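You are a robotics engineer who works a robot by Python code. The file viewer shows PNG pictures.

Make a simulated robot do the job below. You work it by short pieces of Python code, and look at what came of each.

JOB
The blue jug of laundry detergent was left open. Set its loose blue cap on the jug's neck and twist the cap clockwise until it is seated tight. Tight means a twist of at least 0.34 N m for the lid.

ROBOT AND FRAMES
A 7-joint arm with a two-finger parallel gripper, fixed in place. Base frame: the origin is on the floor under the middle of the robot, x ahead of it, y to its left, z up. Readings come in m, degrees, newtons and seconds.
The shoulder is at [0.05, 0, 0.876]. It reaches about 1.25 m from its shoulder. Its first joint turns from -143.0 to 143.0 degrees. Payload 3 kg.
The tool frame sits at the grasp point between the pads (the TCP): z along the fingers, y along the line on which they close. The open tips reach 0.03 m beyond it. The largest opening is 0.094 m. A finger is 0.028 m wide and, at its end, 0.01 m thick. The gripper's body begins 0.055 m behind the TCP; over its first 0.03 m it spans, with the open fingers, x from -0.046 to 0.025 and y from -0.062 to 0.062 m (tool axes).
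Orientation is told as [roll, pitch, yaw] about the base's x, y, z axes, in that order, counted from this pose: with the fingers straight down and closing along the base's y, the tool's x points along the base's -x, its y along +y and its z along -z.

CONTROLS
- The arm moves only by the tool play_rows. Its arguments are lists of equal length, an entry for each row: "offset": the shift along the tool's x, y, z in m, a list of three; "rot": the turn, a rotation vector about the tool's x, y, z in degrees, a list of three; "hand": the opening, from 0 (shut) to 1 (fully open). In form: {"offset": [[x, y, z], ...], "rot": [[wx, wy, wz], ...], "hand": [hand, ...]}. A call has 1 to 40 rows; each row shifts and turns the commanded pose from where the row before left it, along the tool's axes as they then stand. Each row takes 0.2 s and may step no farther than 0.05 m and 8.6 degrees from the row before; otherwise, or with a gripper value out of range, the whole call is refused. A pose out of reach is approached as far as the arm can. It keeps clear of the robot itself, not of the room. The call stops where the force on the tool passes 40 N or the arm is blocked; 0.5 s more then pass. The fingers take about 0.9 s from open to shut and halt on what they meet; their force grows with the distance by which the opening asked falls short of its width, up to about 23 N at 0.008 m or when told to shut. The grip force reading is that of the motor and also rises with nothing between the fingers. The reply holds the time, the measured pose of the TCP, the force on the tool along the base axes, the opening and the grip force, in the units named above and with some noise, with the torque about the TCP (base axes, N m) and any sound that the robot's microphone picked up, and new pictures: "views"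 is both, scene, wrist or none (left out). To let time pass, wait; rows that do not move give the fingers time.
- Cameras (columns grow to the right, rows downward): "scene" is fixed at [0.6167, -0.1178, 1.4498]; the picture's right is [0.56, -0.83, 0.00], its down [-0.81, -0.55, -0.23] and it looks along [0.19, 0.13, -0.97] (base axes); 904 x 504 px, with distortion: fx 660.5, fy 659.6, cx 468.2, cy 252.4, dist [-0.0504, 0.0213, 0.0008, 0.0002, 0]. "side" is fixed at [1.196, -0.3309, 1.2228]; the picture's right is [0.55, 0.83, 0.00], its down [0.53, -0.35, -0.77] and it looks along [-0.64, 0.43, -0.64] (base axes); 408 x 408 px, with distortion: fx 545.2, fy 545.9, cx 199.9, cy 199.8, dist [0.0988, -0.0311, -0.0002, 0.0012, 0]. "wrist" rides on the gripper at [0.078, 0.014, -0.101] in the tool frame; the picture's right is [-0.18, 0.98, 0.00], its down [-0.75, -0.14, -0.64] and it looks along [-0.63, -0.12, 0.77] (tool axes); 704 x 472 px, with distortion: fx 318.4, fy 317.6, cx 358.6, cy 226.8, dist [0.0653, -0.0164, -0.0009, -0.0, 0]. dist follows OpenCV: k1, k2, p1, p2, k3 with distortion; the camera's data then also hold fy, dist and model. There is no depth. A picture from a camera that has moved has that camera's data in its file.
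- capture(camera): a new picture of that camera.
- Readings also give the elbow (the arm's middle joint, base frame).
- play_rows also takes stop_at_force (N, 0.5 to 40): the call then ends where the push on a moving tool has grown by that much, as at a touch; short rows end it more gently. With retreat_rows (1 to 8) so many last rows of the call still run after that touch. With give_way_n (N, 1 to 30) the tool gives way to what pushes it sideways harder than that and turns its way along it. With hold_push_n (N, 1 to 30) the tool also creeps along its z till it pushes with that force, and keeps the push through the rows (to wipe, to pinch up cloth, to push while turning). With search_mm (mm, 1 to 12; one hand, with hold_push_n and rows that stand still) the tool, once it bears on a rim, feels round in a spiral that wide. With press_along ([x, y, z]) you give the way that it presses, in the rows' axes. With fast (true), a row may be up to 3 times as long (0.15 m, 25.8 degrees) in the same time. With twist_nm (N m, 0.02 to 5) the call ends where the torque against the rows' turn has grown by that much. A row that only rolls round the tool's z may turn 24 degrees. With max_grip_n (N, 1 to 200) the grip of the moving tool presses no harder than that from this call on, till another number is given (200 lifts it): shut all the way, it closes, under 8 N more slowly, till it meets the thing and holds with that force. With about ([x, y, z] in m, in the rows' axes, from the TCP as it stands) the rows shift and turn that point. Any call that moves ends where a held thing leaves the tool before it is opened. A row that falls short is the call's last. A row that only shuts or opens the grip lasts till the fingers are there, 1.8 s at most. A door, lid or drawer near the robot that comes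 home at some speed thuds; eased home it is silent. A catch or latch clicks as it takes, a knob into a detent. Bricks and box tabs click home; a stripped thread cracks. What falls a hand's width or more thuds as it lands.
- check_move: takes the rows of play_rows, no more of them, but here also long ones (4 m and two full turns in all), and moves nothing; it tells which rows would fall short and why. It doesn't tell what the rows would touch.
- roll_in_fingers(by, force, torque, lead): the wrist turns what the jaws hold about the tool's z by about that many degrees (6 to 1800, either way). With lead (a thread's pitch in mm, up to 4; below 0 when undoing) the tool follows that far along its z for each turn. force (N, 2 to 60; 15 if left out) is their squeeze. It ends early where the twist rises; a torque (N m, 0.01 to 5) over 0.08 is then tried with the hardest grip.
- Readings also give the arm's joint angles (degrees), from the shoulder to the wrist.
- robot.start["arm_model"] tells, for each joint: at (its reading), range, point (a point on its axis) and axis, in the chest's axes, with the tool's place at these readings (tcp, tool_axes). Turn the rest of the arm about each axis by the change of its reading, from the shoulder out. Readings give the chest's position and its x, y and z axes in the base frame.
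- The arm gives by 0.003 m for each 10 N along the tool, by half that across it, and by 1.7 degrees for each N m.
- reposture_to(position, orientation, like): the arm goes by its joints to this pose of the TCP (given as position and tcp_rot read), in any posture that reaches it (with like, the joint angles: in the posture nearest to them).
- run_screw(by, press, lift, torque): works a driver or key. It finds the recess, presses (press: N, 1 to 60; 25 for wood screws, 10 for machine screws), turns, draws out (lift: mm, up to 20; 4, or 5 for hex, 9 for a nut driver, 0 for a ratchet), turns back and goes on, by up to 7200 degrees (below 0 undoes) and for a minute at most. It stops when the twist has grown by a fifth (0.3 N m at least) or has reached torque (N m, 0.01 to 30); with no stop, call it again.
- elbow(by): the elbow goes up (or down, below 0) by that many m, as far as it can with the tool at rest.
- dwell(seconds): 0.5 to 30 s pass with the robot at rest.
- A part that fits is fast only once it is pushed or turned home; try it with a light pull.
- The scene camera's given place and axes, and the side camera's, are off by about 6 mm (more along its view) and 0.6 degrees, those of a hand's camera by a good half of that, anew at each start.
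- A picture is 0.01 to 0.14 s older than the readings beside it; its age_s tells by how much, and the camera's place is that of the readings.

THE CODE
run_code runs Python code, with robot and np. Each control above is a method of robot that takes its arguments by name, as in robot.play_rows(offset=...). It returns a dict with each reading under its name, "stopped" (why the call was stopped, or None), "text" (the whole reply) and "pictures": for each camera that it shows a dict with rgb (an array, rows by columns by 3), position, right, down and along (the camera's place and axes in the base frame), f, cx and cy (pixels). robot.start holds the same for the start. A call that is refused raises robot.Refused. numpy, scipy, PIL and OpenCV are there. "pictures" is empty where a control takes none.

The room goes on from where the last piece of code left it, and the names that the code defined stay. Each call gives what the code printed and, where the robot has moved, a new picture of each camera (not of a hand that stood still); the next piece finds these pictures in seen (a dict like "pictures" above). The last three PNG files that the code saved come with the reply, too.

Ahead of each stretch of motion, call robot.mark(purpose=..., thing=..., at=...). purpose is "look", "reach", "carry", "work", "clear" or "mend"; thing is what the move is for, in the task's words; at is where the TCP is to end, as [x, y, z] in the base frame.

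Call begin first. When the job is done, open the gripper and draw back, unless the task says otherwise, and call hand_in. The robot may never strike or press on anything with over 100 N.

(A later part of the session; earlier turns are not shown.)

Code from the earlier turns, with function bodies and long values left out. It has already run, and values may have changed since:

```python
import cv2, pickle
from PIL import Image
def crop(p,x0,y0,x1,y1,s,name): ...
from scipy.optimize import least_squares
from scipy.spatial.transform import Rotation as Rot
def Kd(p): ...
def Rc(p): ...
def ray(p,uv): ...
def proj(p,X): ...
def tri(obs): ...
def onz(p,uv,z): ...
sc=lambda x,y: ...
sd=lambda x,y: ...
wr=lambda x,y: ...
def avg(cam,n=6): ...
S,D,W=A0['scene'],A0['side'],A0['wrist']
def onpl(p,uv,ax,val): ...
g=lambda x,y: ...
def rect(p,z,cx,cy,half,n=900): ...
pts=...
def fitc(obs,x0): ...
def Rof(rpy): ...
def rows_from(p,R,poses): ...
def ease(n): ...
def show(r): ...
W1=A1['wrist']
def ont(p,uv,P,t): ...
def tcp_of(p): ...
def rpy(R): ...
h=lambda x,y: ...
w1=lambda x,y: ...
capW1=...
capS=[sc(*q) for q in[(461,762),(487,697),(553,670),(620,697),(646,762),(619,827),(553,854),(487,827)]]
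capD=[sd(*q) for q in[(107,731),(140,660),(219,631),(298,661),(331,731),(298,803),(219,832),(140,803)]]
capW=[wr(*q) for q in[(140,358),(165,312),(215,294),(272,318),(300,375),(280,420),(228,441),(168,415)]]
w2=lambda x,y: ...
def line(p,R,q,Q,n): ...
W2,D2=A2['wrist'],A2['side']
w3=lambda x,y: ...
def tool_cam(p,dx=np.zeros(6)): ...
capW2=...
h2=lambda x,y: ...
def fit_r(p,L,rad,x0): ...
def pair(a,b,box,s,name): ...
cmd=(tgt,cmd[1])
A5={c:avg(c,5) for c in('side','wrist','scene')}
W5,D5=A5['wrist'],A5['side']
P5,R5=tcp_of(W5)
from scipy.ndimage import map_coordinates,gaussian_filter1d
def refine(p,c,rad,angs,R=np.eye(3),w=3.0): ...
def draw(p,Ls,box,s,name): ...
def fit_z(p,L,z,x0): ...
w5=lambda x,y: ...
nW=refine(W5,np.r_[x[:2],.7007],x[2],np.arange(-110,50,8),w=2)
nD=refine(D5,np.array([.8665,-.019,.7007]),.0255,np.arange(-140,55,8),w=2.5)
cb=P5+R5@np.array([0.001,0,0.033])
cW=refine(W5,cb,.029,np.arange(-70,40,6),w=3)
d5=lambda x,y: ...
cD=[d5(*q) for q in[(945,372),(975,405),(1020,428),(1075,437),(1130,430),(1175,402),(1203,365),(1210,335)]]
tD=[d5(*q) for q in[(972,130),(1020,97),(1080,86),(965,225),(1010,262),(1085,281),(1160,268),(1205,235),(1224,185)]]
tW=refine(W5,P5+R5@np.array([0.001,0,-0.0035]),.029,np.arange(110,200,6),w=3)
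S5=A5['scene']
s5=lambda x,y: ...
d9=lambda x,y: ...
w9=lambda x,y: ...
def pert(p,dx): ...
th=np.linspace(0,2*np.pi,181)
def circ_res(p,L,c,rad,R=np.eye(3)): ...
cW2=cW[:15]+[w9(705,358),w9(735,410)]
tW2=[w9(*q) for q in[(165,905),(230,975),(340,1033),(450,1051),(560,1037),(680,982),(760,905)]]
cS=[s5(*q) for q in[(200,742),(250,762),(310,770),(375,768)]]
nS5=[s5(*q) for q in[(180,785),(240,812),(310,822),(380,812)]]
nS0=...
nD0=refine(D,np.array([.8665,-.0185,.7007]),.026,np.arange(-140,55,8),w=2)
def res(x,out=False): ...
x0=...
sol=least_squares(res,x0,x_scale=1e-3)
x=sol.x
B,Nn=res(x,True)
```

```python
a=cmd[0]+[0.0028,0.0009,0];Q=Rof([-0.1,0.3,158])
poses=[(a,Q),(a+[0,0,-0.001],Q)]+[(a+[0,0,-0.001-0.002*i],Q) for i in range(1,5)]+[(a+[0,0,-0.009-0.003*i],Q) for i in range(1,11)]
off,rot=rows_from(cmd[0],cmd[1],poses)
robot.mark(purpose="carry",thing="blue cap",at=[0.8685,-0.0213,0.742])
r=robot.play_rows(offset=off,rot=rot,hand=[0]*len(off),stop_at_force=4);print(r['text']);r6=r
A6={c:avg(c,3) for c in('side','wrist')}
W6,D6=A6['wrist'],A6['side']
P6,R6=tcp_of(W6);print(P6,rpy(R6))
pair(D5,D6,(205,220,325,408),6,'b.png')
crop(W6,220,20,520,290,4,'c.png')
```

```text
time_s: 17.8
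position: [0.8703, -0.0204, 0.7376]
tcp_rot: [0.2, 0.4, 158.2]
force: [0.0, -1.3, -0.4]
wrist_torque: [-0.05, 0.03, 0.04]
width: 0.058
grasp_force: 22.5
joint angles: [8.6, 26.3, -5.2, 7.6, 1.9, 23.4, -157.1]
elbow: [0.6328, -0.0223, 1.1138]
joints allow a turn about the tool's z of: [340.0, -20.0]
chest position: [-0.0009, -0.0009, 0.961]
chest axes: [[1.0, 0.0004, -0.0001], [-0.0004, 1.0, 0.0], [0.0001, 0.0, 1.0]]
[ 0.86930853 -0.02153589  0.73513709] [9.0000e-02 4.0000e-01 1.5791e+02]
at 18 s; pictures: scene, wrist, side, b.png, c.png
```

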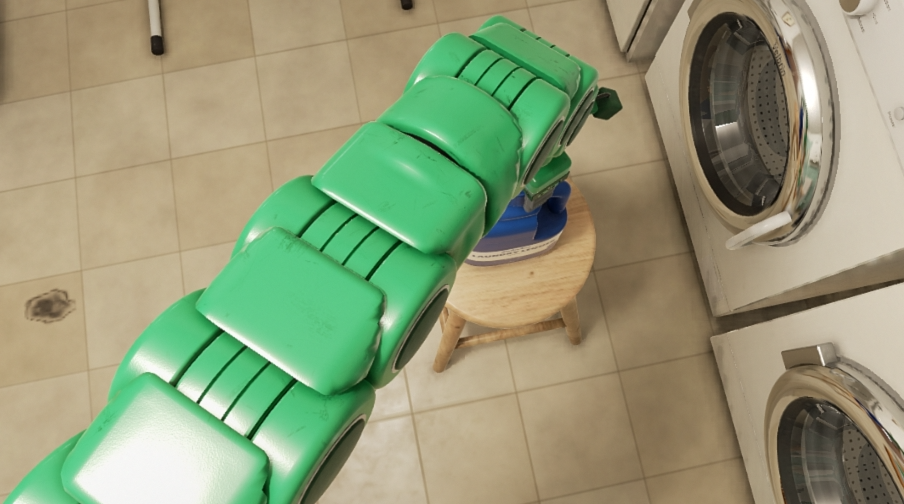

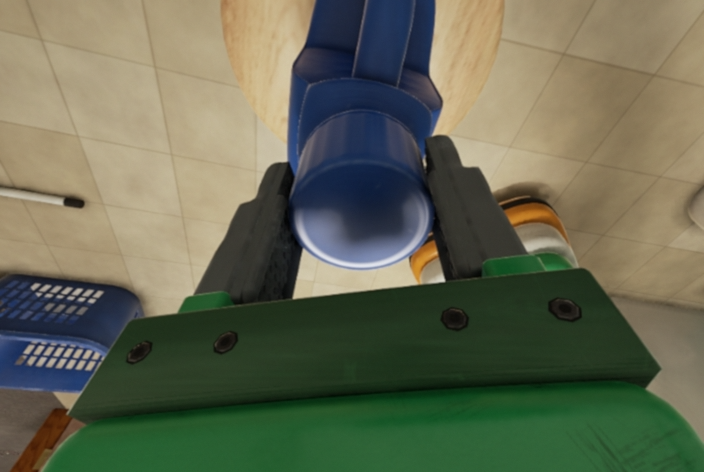

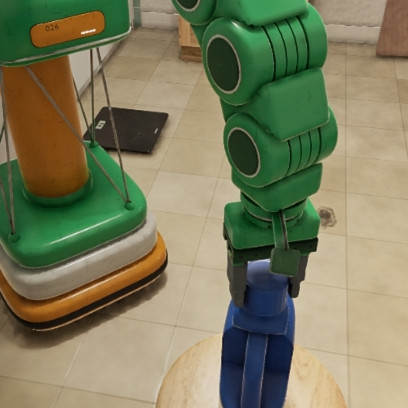

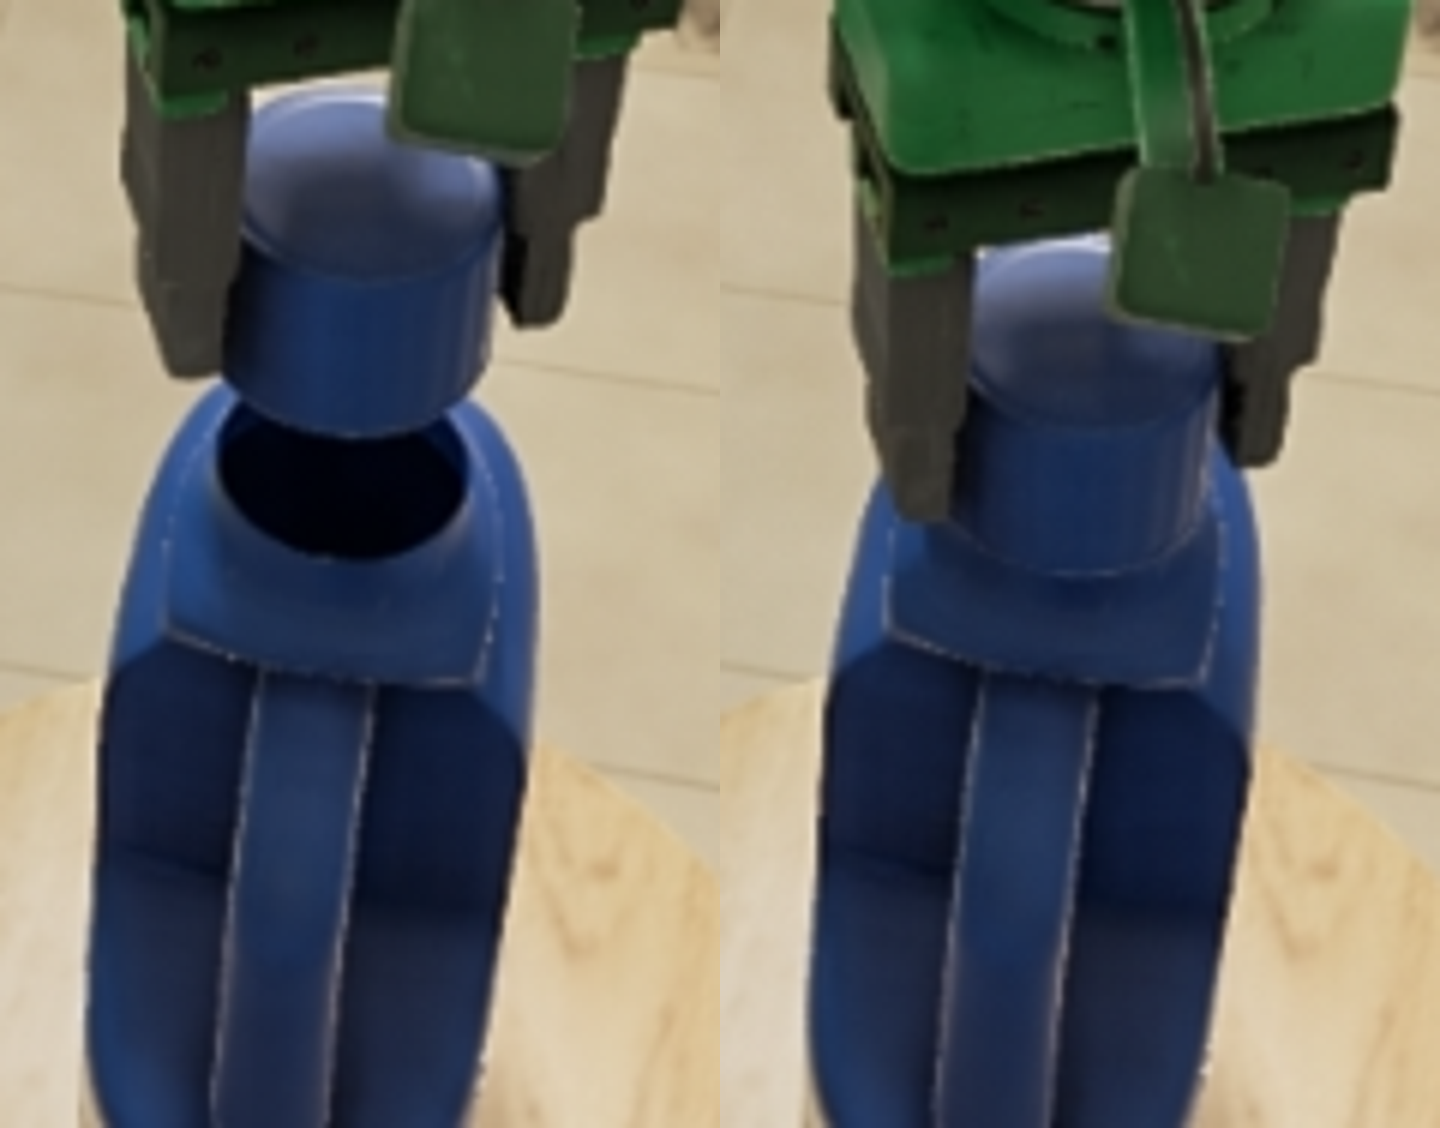

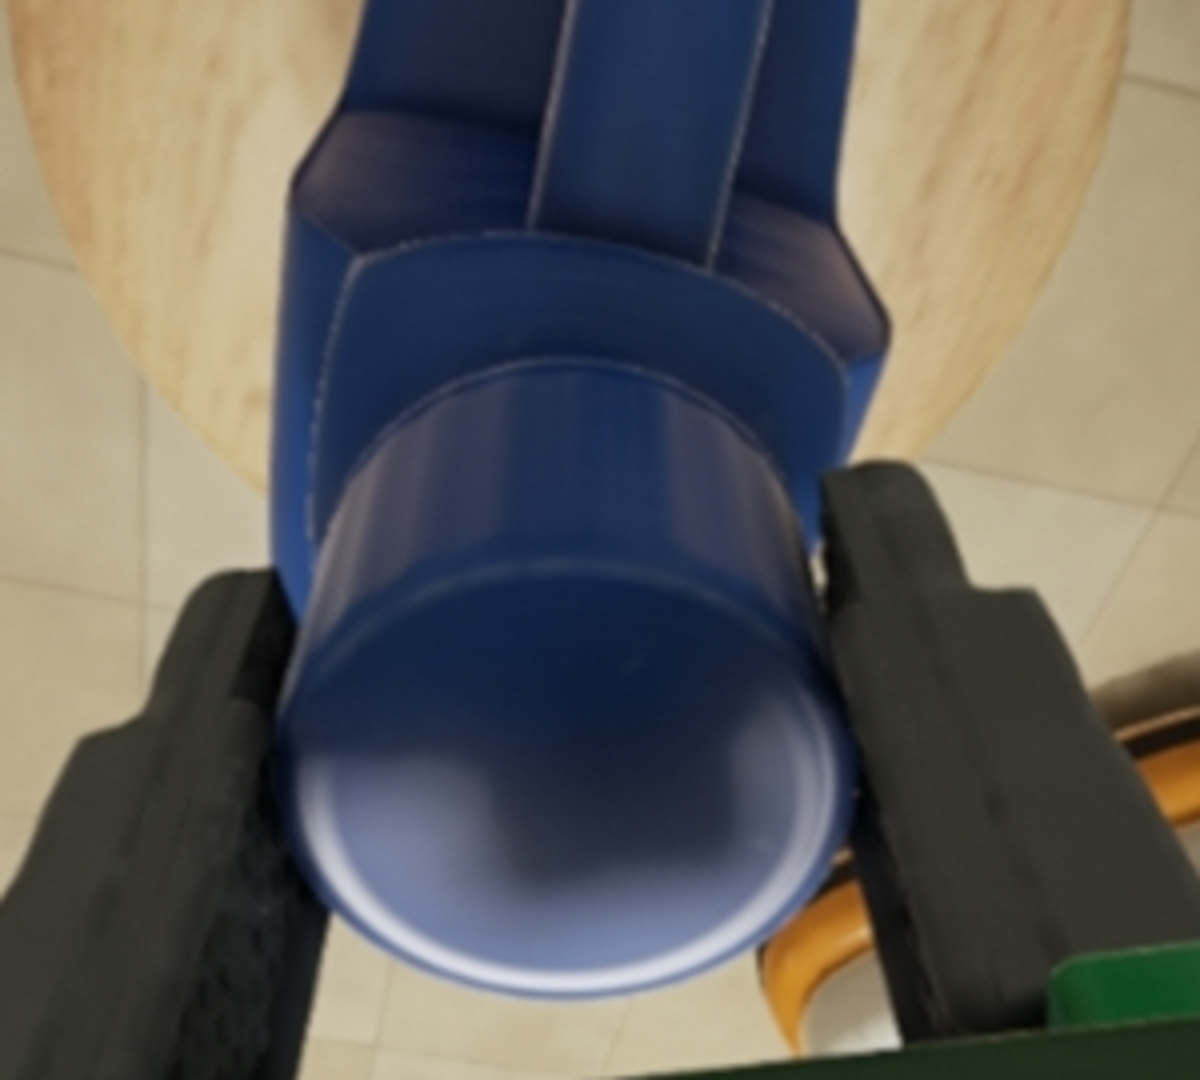

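```python
cmd=poses[-1]
a=cmd[0]+[-0.0005,-0.0008,0]
poses=[(a+[0,0,-0.0015*i],Q) for i in range(1,13)]
off,rot=rows_from(cmd[0],cmd[1],poses)
robot.mark(purpose="carry",thing="blue cap",at=[0.869,-0.0213,0.733])
r=robot.play_rows(offset=off,rot=rot,hand=[0]*len(off),stop_at_force=4);print(r['text']);r7=r
A7={c:avg(c,3) for c in('side','wrist')}
W7,D7=A7['wrist'],A7['side']
P7,R7=tcp_of(W7);print(P7,rpy(R7))
pair(D5,D7,(205,220,325,408),6,'b.png')
crop(W7,220,20,520,290,4,'c.png')
```

```text
time_s: 18.9
position: [0.8702, -0.0209, 0.7352]
tcp_rot: [0.1, 0.4, 158.1]
force: [-0.3, -0.5, 0.3]
wrist_torque: [-0.06, 0.11, 0.03]
width: 0.0577
grasp_force: 22.4
joint angles: [8.7, 26.4, -5.2, 7.5, 1.9, 23.4, -157.2]
elbow: [0.6337, -0.0207, 1.1129]
joints allow a turn about the tool's z of: [340.0, -20.0]
chest position: [-0.0009, -0.0009, 0.961]
chest axes: [[1.0, 0.0004, -0.0001], [-0.0004, 1.0, 0.0], [0.0001, 0.0, 1.0]]
stopped in row 3: the force on the tool changed by as much as was asked; the commanded pose now lies on the row's line, as far along as the tool got
[ 0.86963513 -0.02181817  0.73389728] [-4.0000e-02  3.0000e-01  1.5804e+02]
at 19 s; pictures: scene, wrist, side, b.png, c.png
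```

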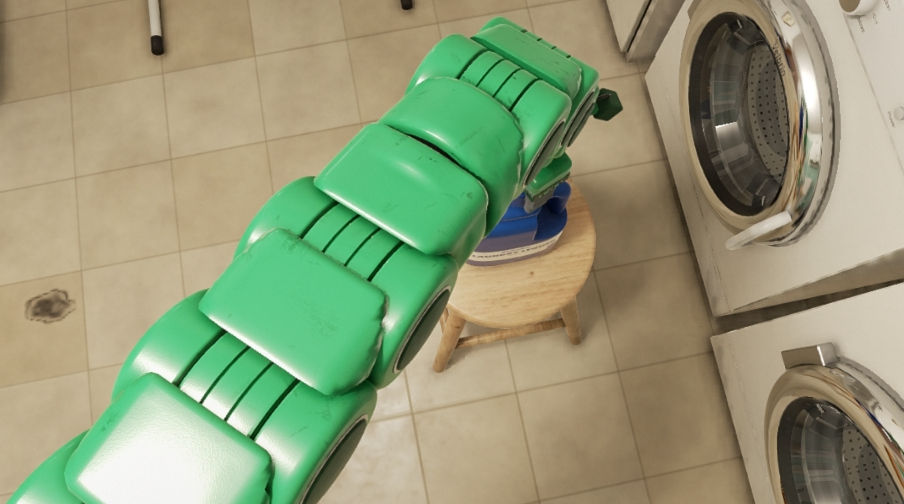

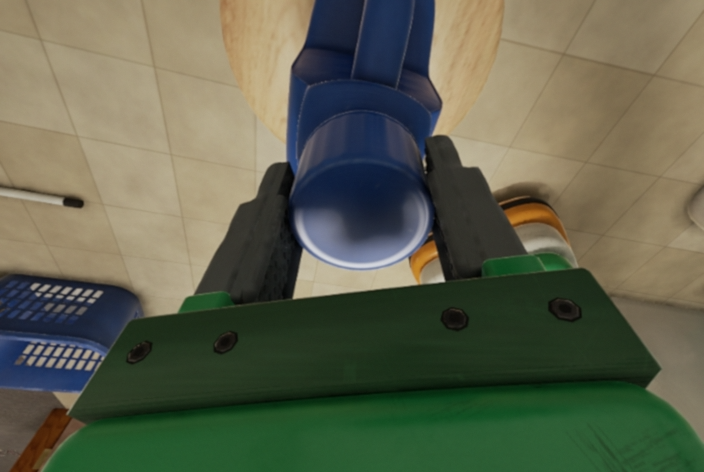

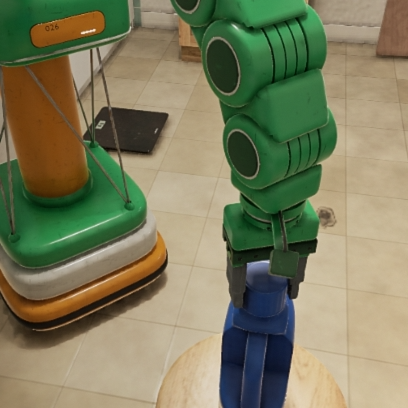

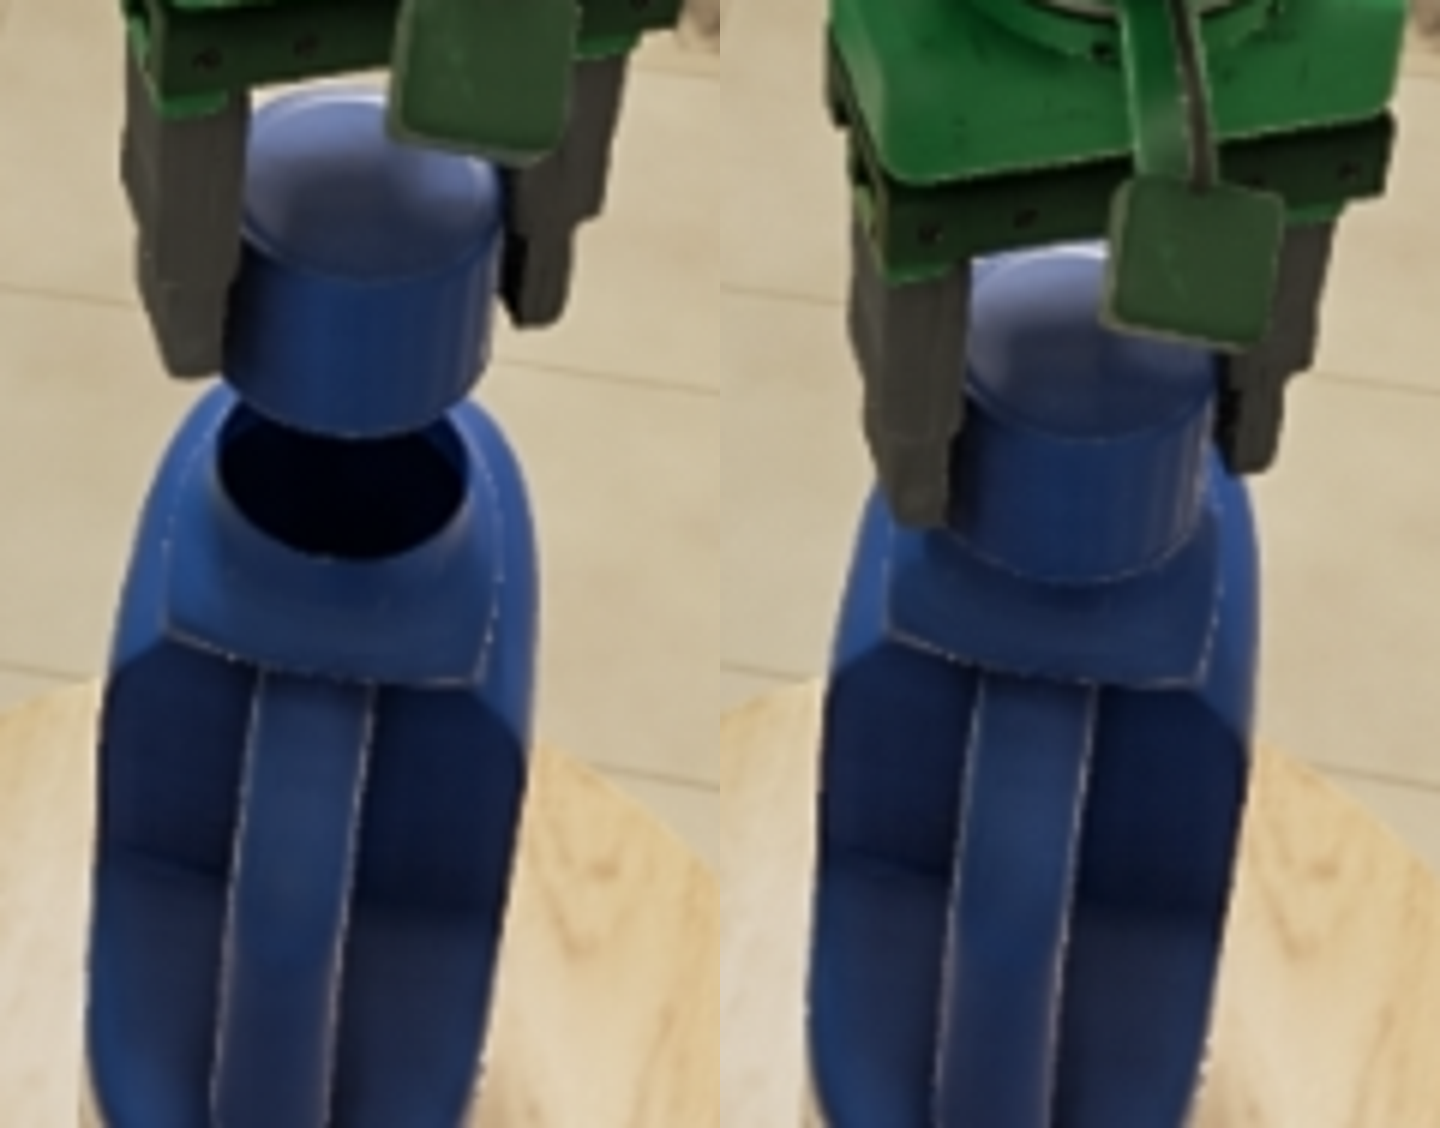

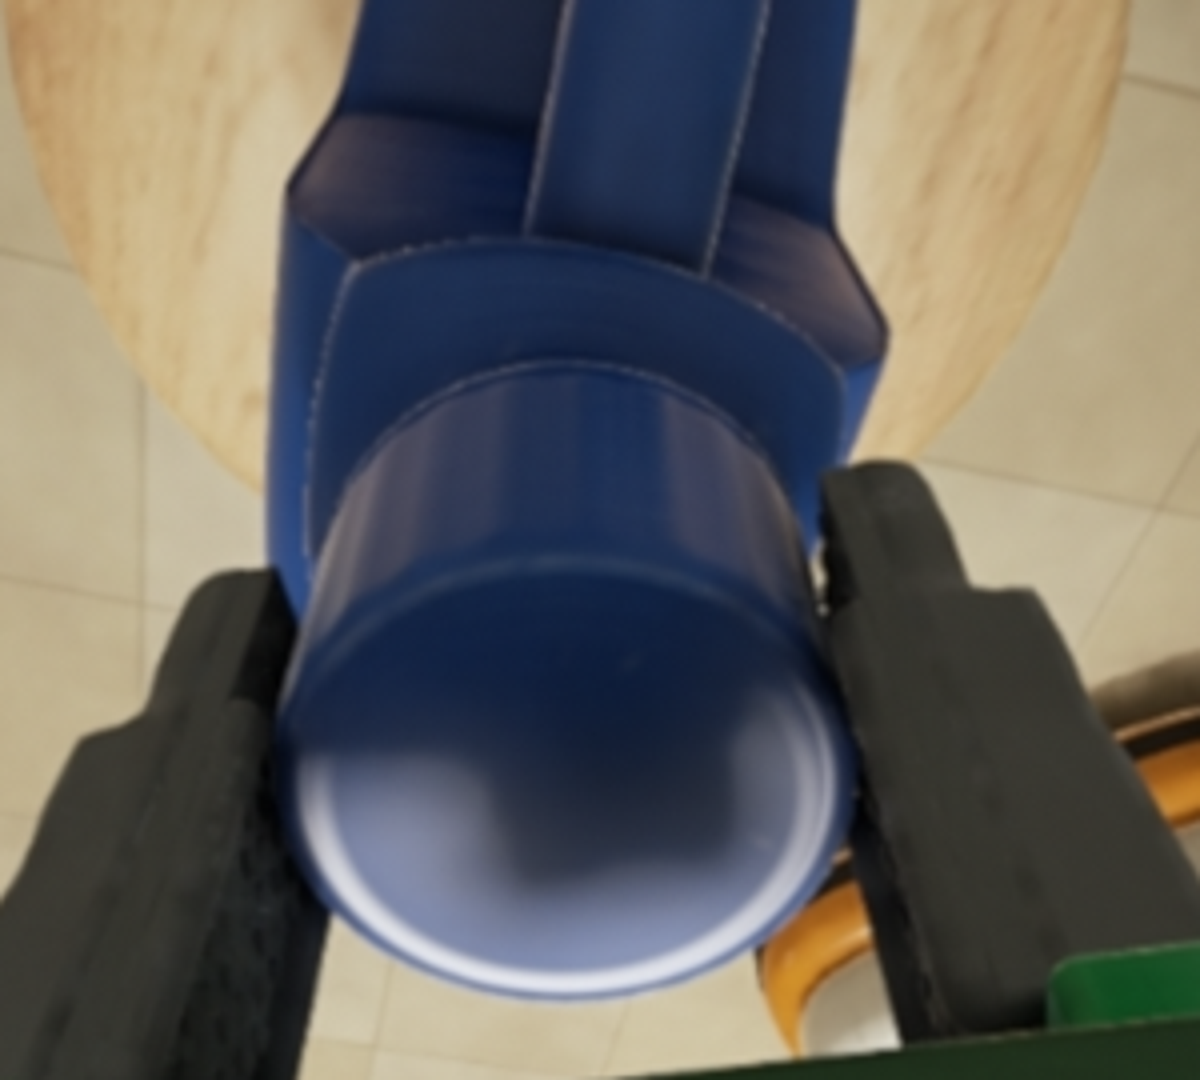

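```python
robot.mark(purpose="work",thing="blue cap",at=[0.870,-0.021,0.732])
def turn(steps,**kw):
    r=robot.play_rows(offset=[[0,0,0]]*len(steps),rot=[[0,0,s] for s in steps],hand=[0]*len(steps),**kw);print(r['text']);return r
r8=turn([6,10]+[13]*8,hold_push_n=10,twist_nm=0.2)
def look():
    A={c:avg(c,3) for c in('side','wrist','scene')}
    P,R=tcp_of(A['wrist']);print(P,rpy(R))
    pair(S,A['scene'],(440,150,600,300),5,'a.png')
    pair(D5,A['side'],(205,220,325,408),6,'b.png');return A
A8=look()
```

```text
time_s: 21.4
position: [0.8668, -0.021, 0.7336]
tcp_rot: [0.0, -0.1, 37.9]
force: [-1.0, -2.2, 12.5]
wrist_torque: [0.06, 0.06, 0.05]
width: 0.0577
grasp_force: 22.8
joint angles: [-11.8, 26.6, 9.4, 7.0, -3.3, 23.9, -43.7]
elbow: [0.6326, 0.0026, 1.1097]
joints allow a turn about the tool's z of: [220.0, -140.0]
chest position: [-0.001, -0.0009, 0.961]
chest axes: [[1.0, 0.0004, 0.0], [-0.0004, 1.0, 0.0], [0.0, 0.0, 1.0]]
[ 0.86739034 -0.02016504  0.73270518] [ 0.05 -0.09 37.9 ]
at 21 s; pictures: scene, wrist, side, a.png, b.png
```

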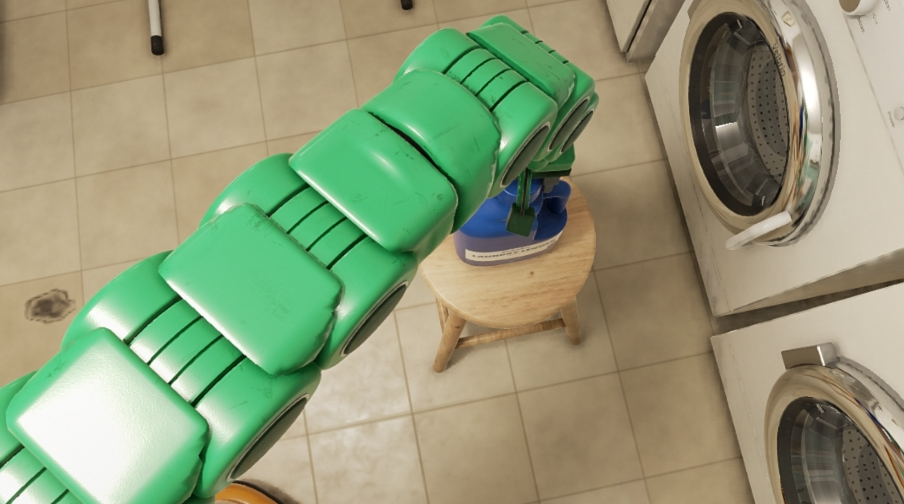

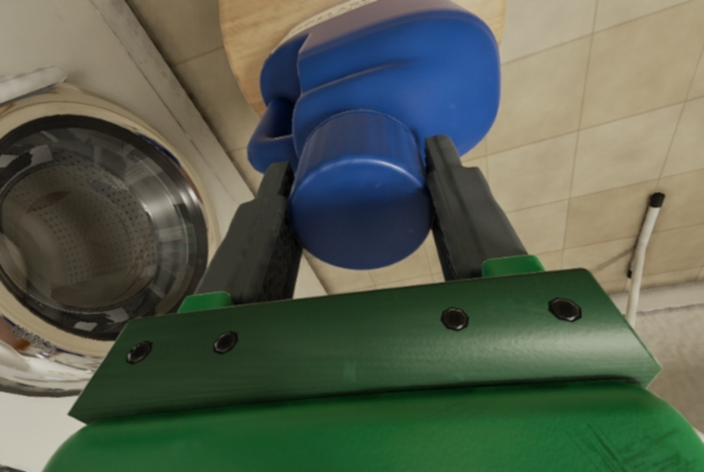

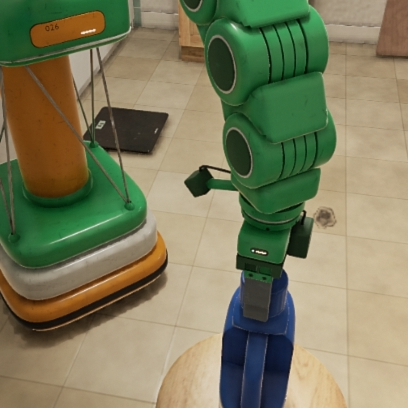

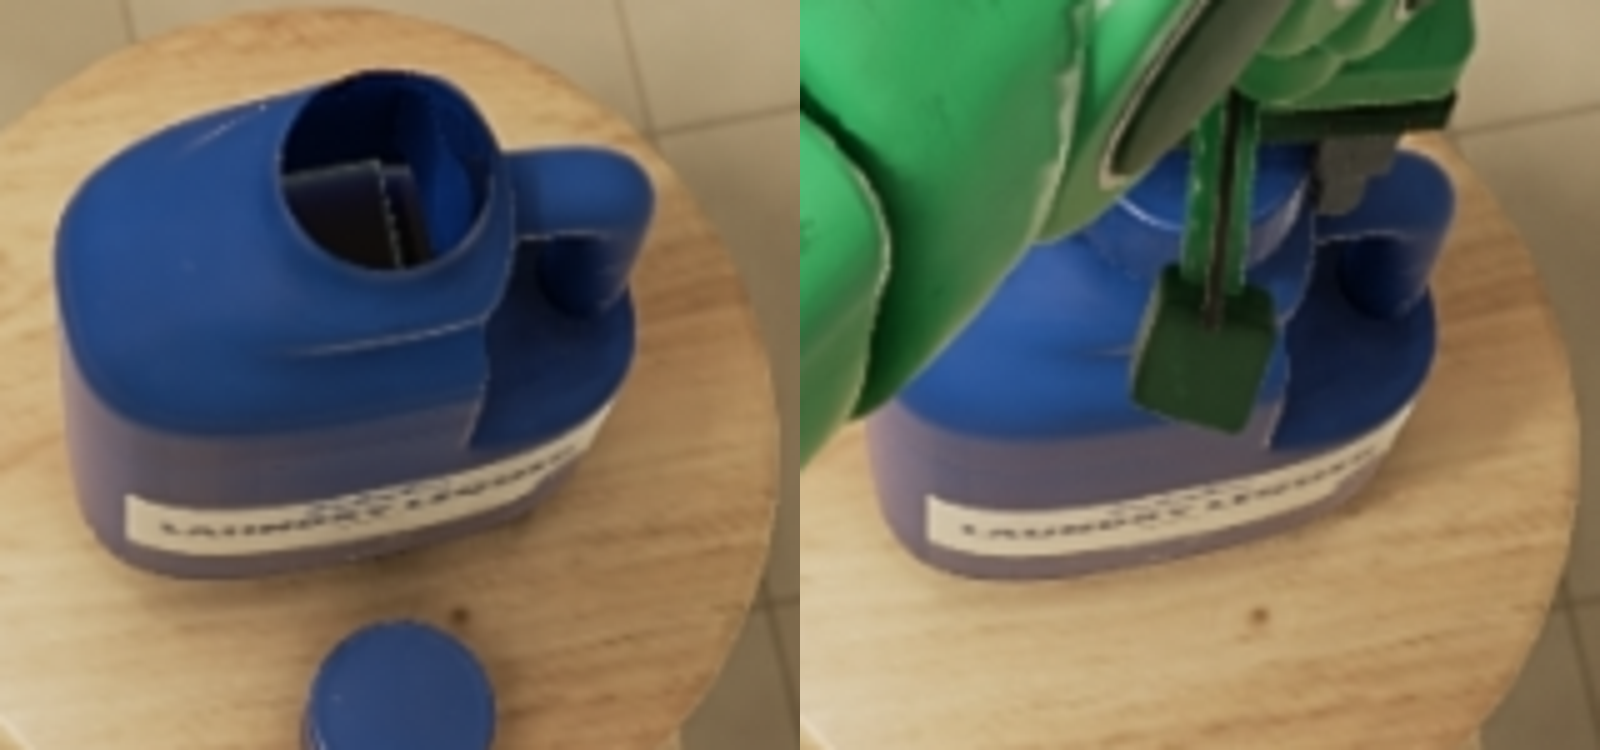

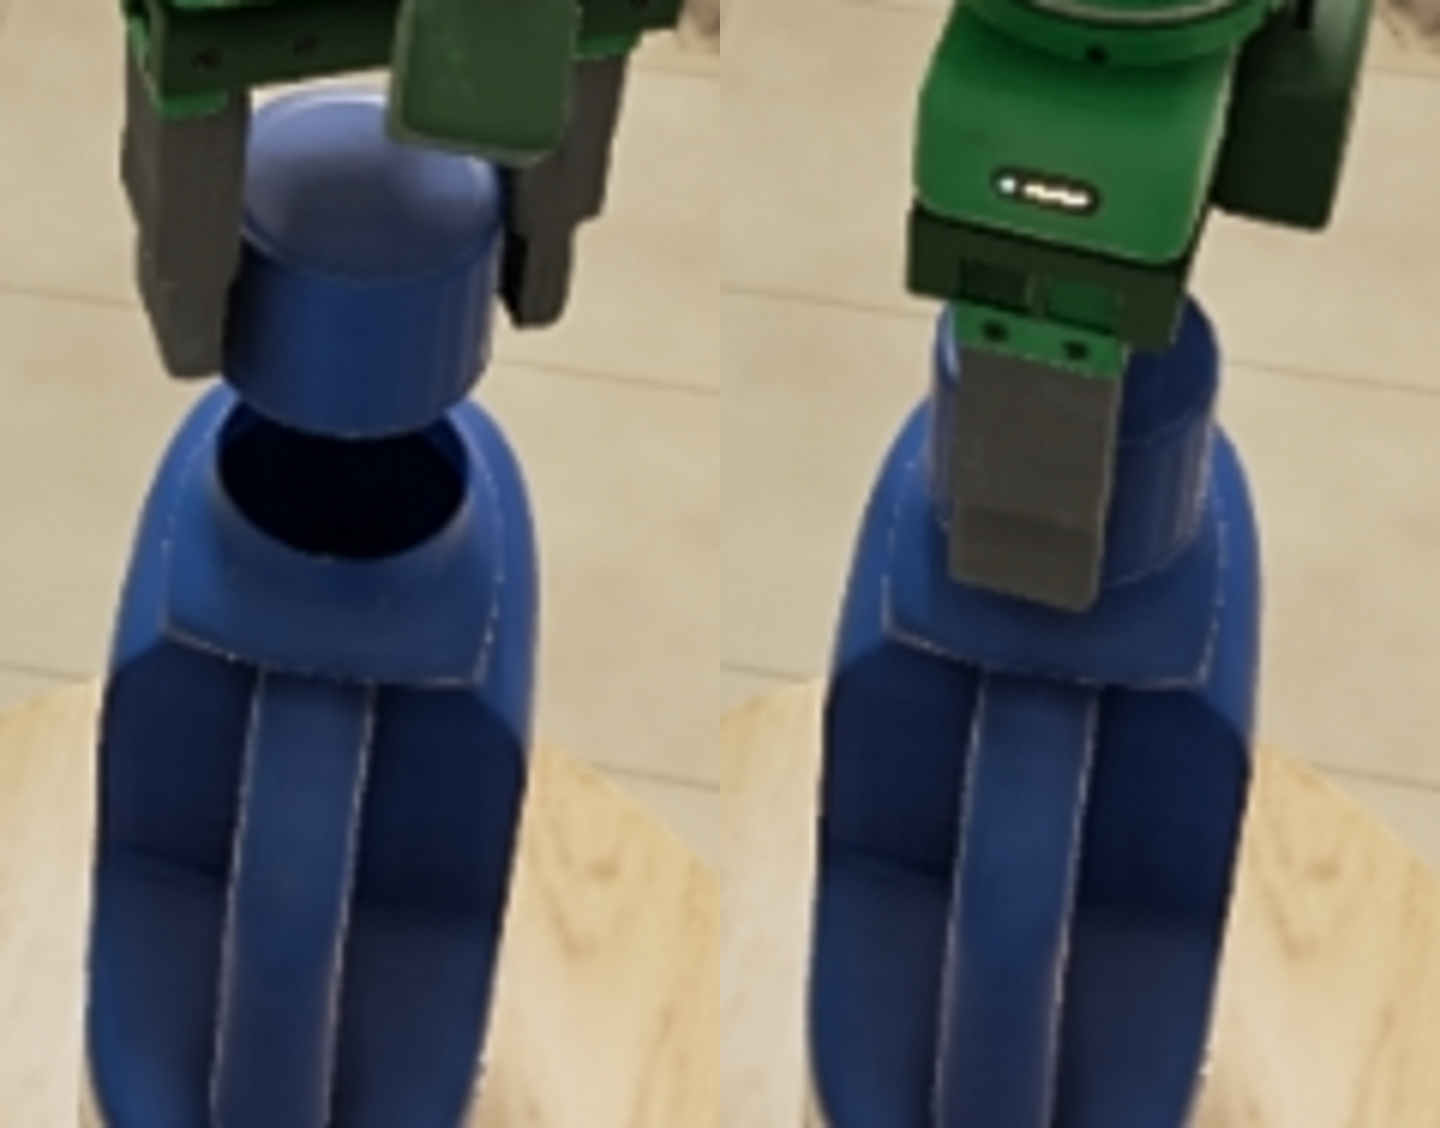

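```python
robot.mark(purpose="work",thing="blue cap",at=[0.867,-0.021,0.731])
r9=turn([8]+[12]*8+[10,8]+[6]*14,hold_push_n=12,twist_nm=0.18)
A9=look()
```

```text
time_s: 24.9
position: [0.8682, -0.0206, 0.7332]
tcp_rot: [0.2, 0.0, -99.8]
force: [0.7, -0.3, 1.8]
wrist_torque: [-0.03, -0.08, -0.19]
width: 0.0576
grasp_force: 22.0
joint angles: [-33.2, 31.5, 23.6, -0.6, 3.4, 29.7, 85.9]
elbow: [0.6141, 0.0428, 1.0442]
joints allow a turn about the tool's z of: [80.0, -280.0]
chest position: [-0.0009, -0.0009, 0.961]
chest axes: [[1.0, 0.0004, -0.0001], [-0.0004, 1.0, 0.0], [0.0001, 0.0, 1.0]]
stopped in row 15: the torque grew by the amount asked; the commanded pose is now the measured one
[ 0.86997028 -0.02121861  0.73238583] [ 2.300e-01 -3.000e-02 -9.999e+01]
at 25 s; pictures: scene, wrist, side, a.png, b.png
```

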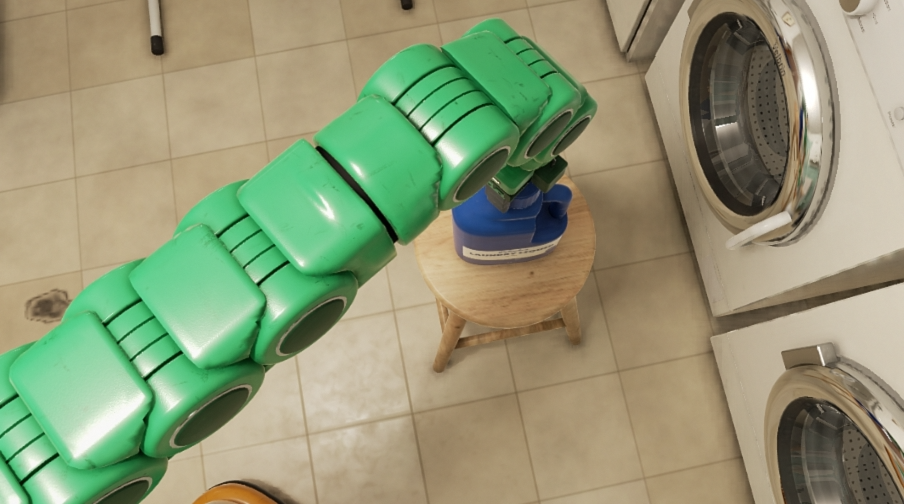

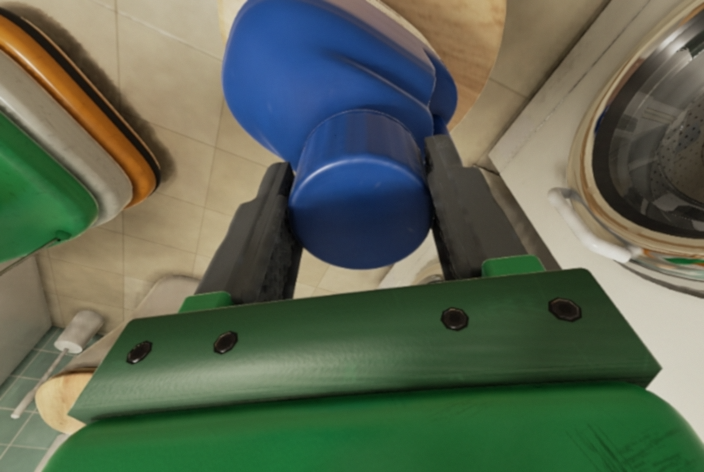

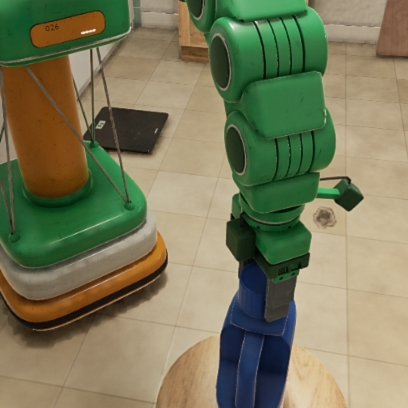

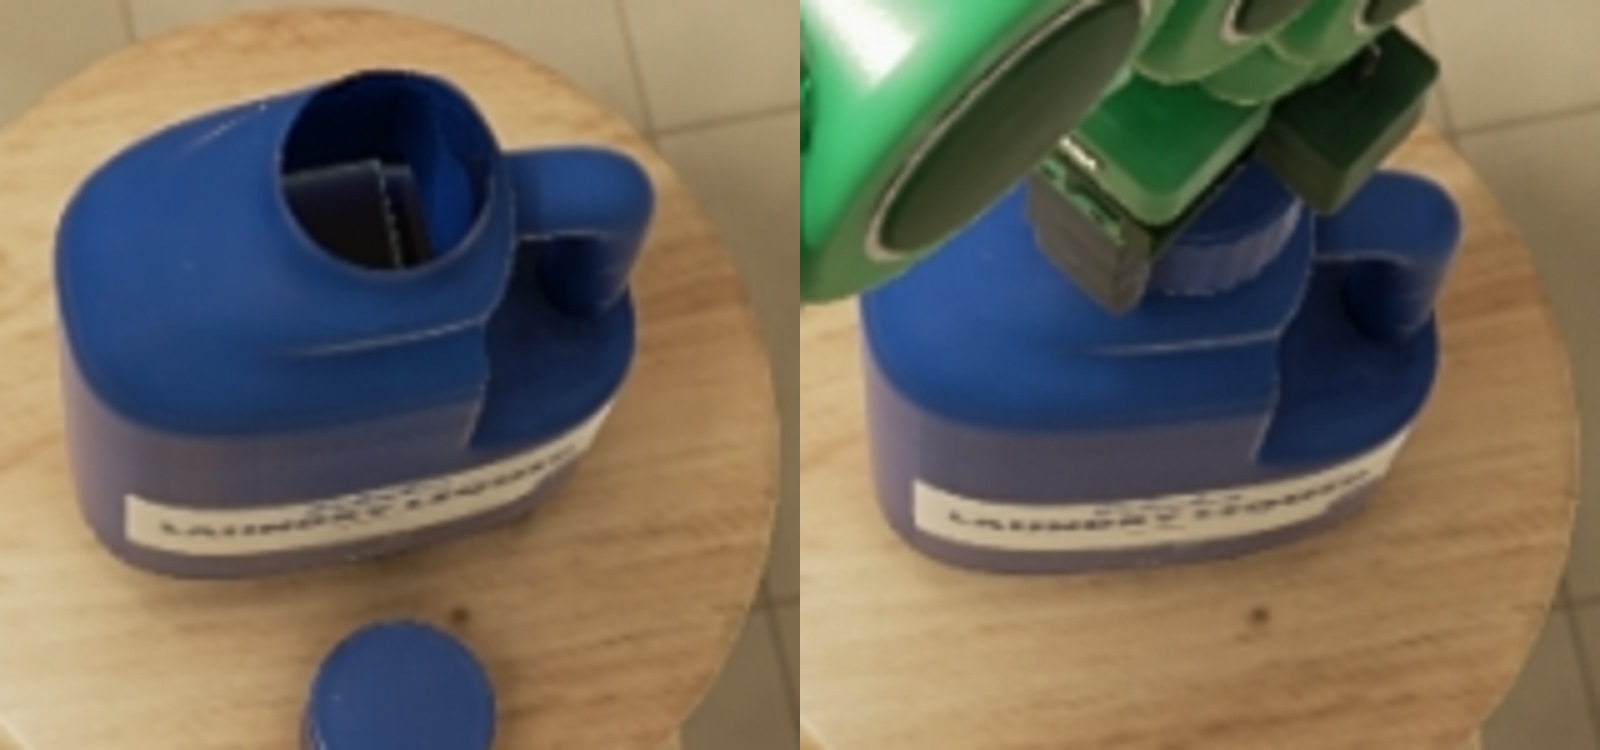

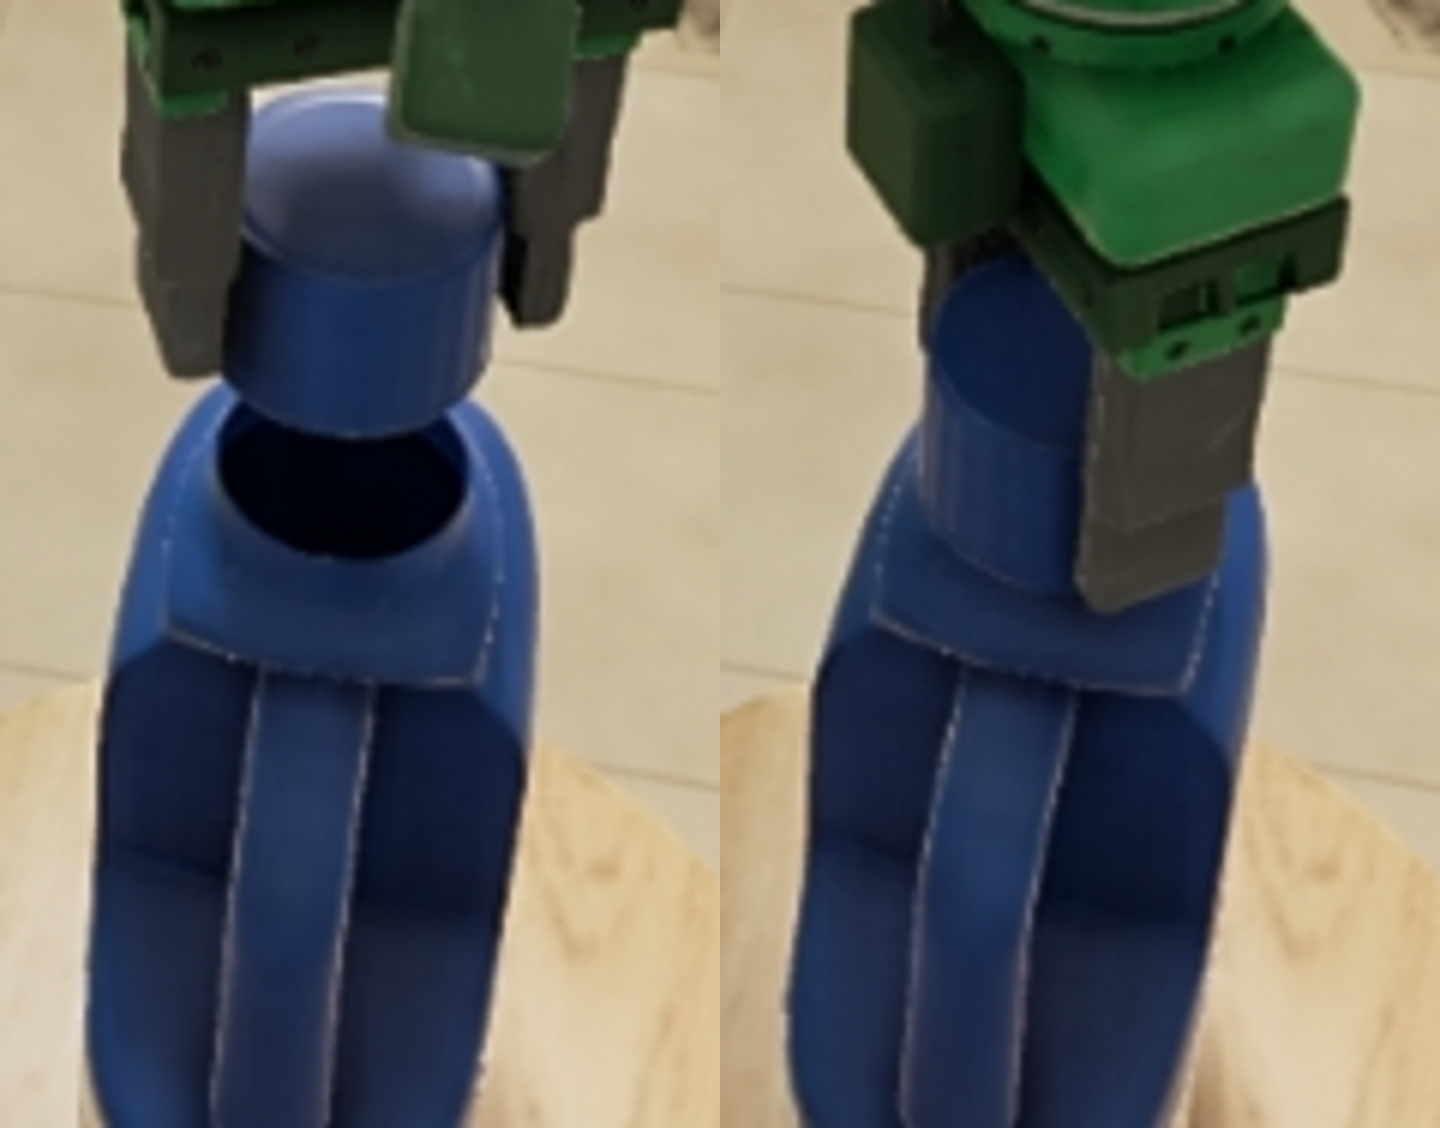

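```python
robot.mark(purpose="work",thing="blue cap",at=[0.868,-0.021,0.733])
r10=turn([0,0,0.3,0.6,0.6,0.6,0.6,0.5],hold_push_n=24,twist_nm=0.68)
A10=look()
pair(A9['side'],A10['side'],(205,220,325,408),6,'b.png')
pair(A9['wrist'],A10['wrist'],(210,0,470,280),3,'c.png')
```

```text
time_s: 27.5
position: [0.8685, -0.0204, 0.7331]
tcp_rot: [0.3, -0.2, -102.0]
force: [-4.8, -0.6, 24.3]
wrist_torque: [-0.01, 0.09, 0.39]
width: 0.0576
grasp_force: 22.4
joint angles: [-33.1, 31.6, 23.5, -0.7, 3.4, 29.8, 88.2]
elbow: [0.6146, 0.0427, 1.0382]
joints allow a turn about the tool's z of: [80.0, -280.0]
chest position: [-0.0011, -0.0009, 0.961]
chest axes: [[1.0, 0.0004, 0.0002], [-0.0004, 1.0, 0.0], [-0.0002, 0.0, 1.0]]
[ 0.86899663 -0.02137066  0.73072024] [   0.18   -0.12 -102.06]
at 28 s; pictures: scene, wrist, side, a.png, b.png, c.png
```

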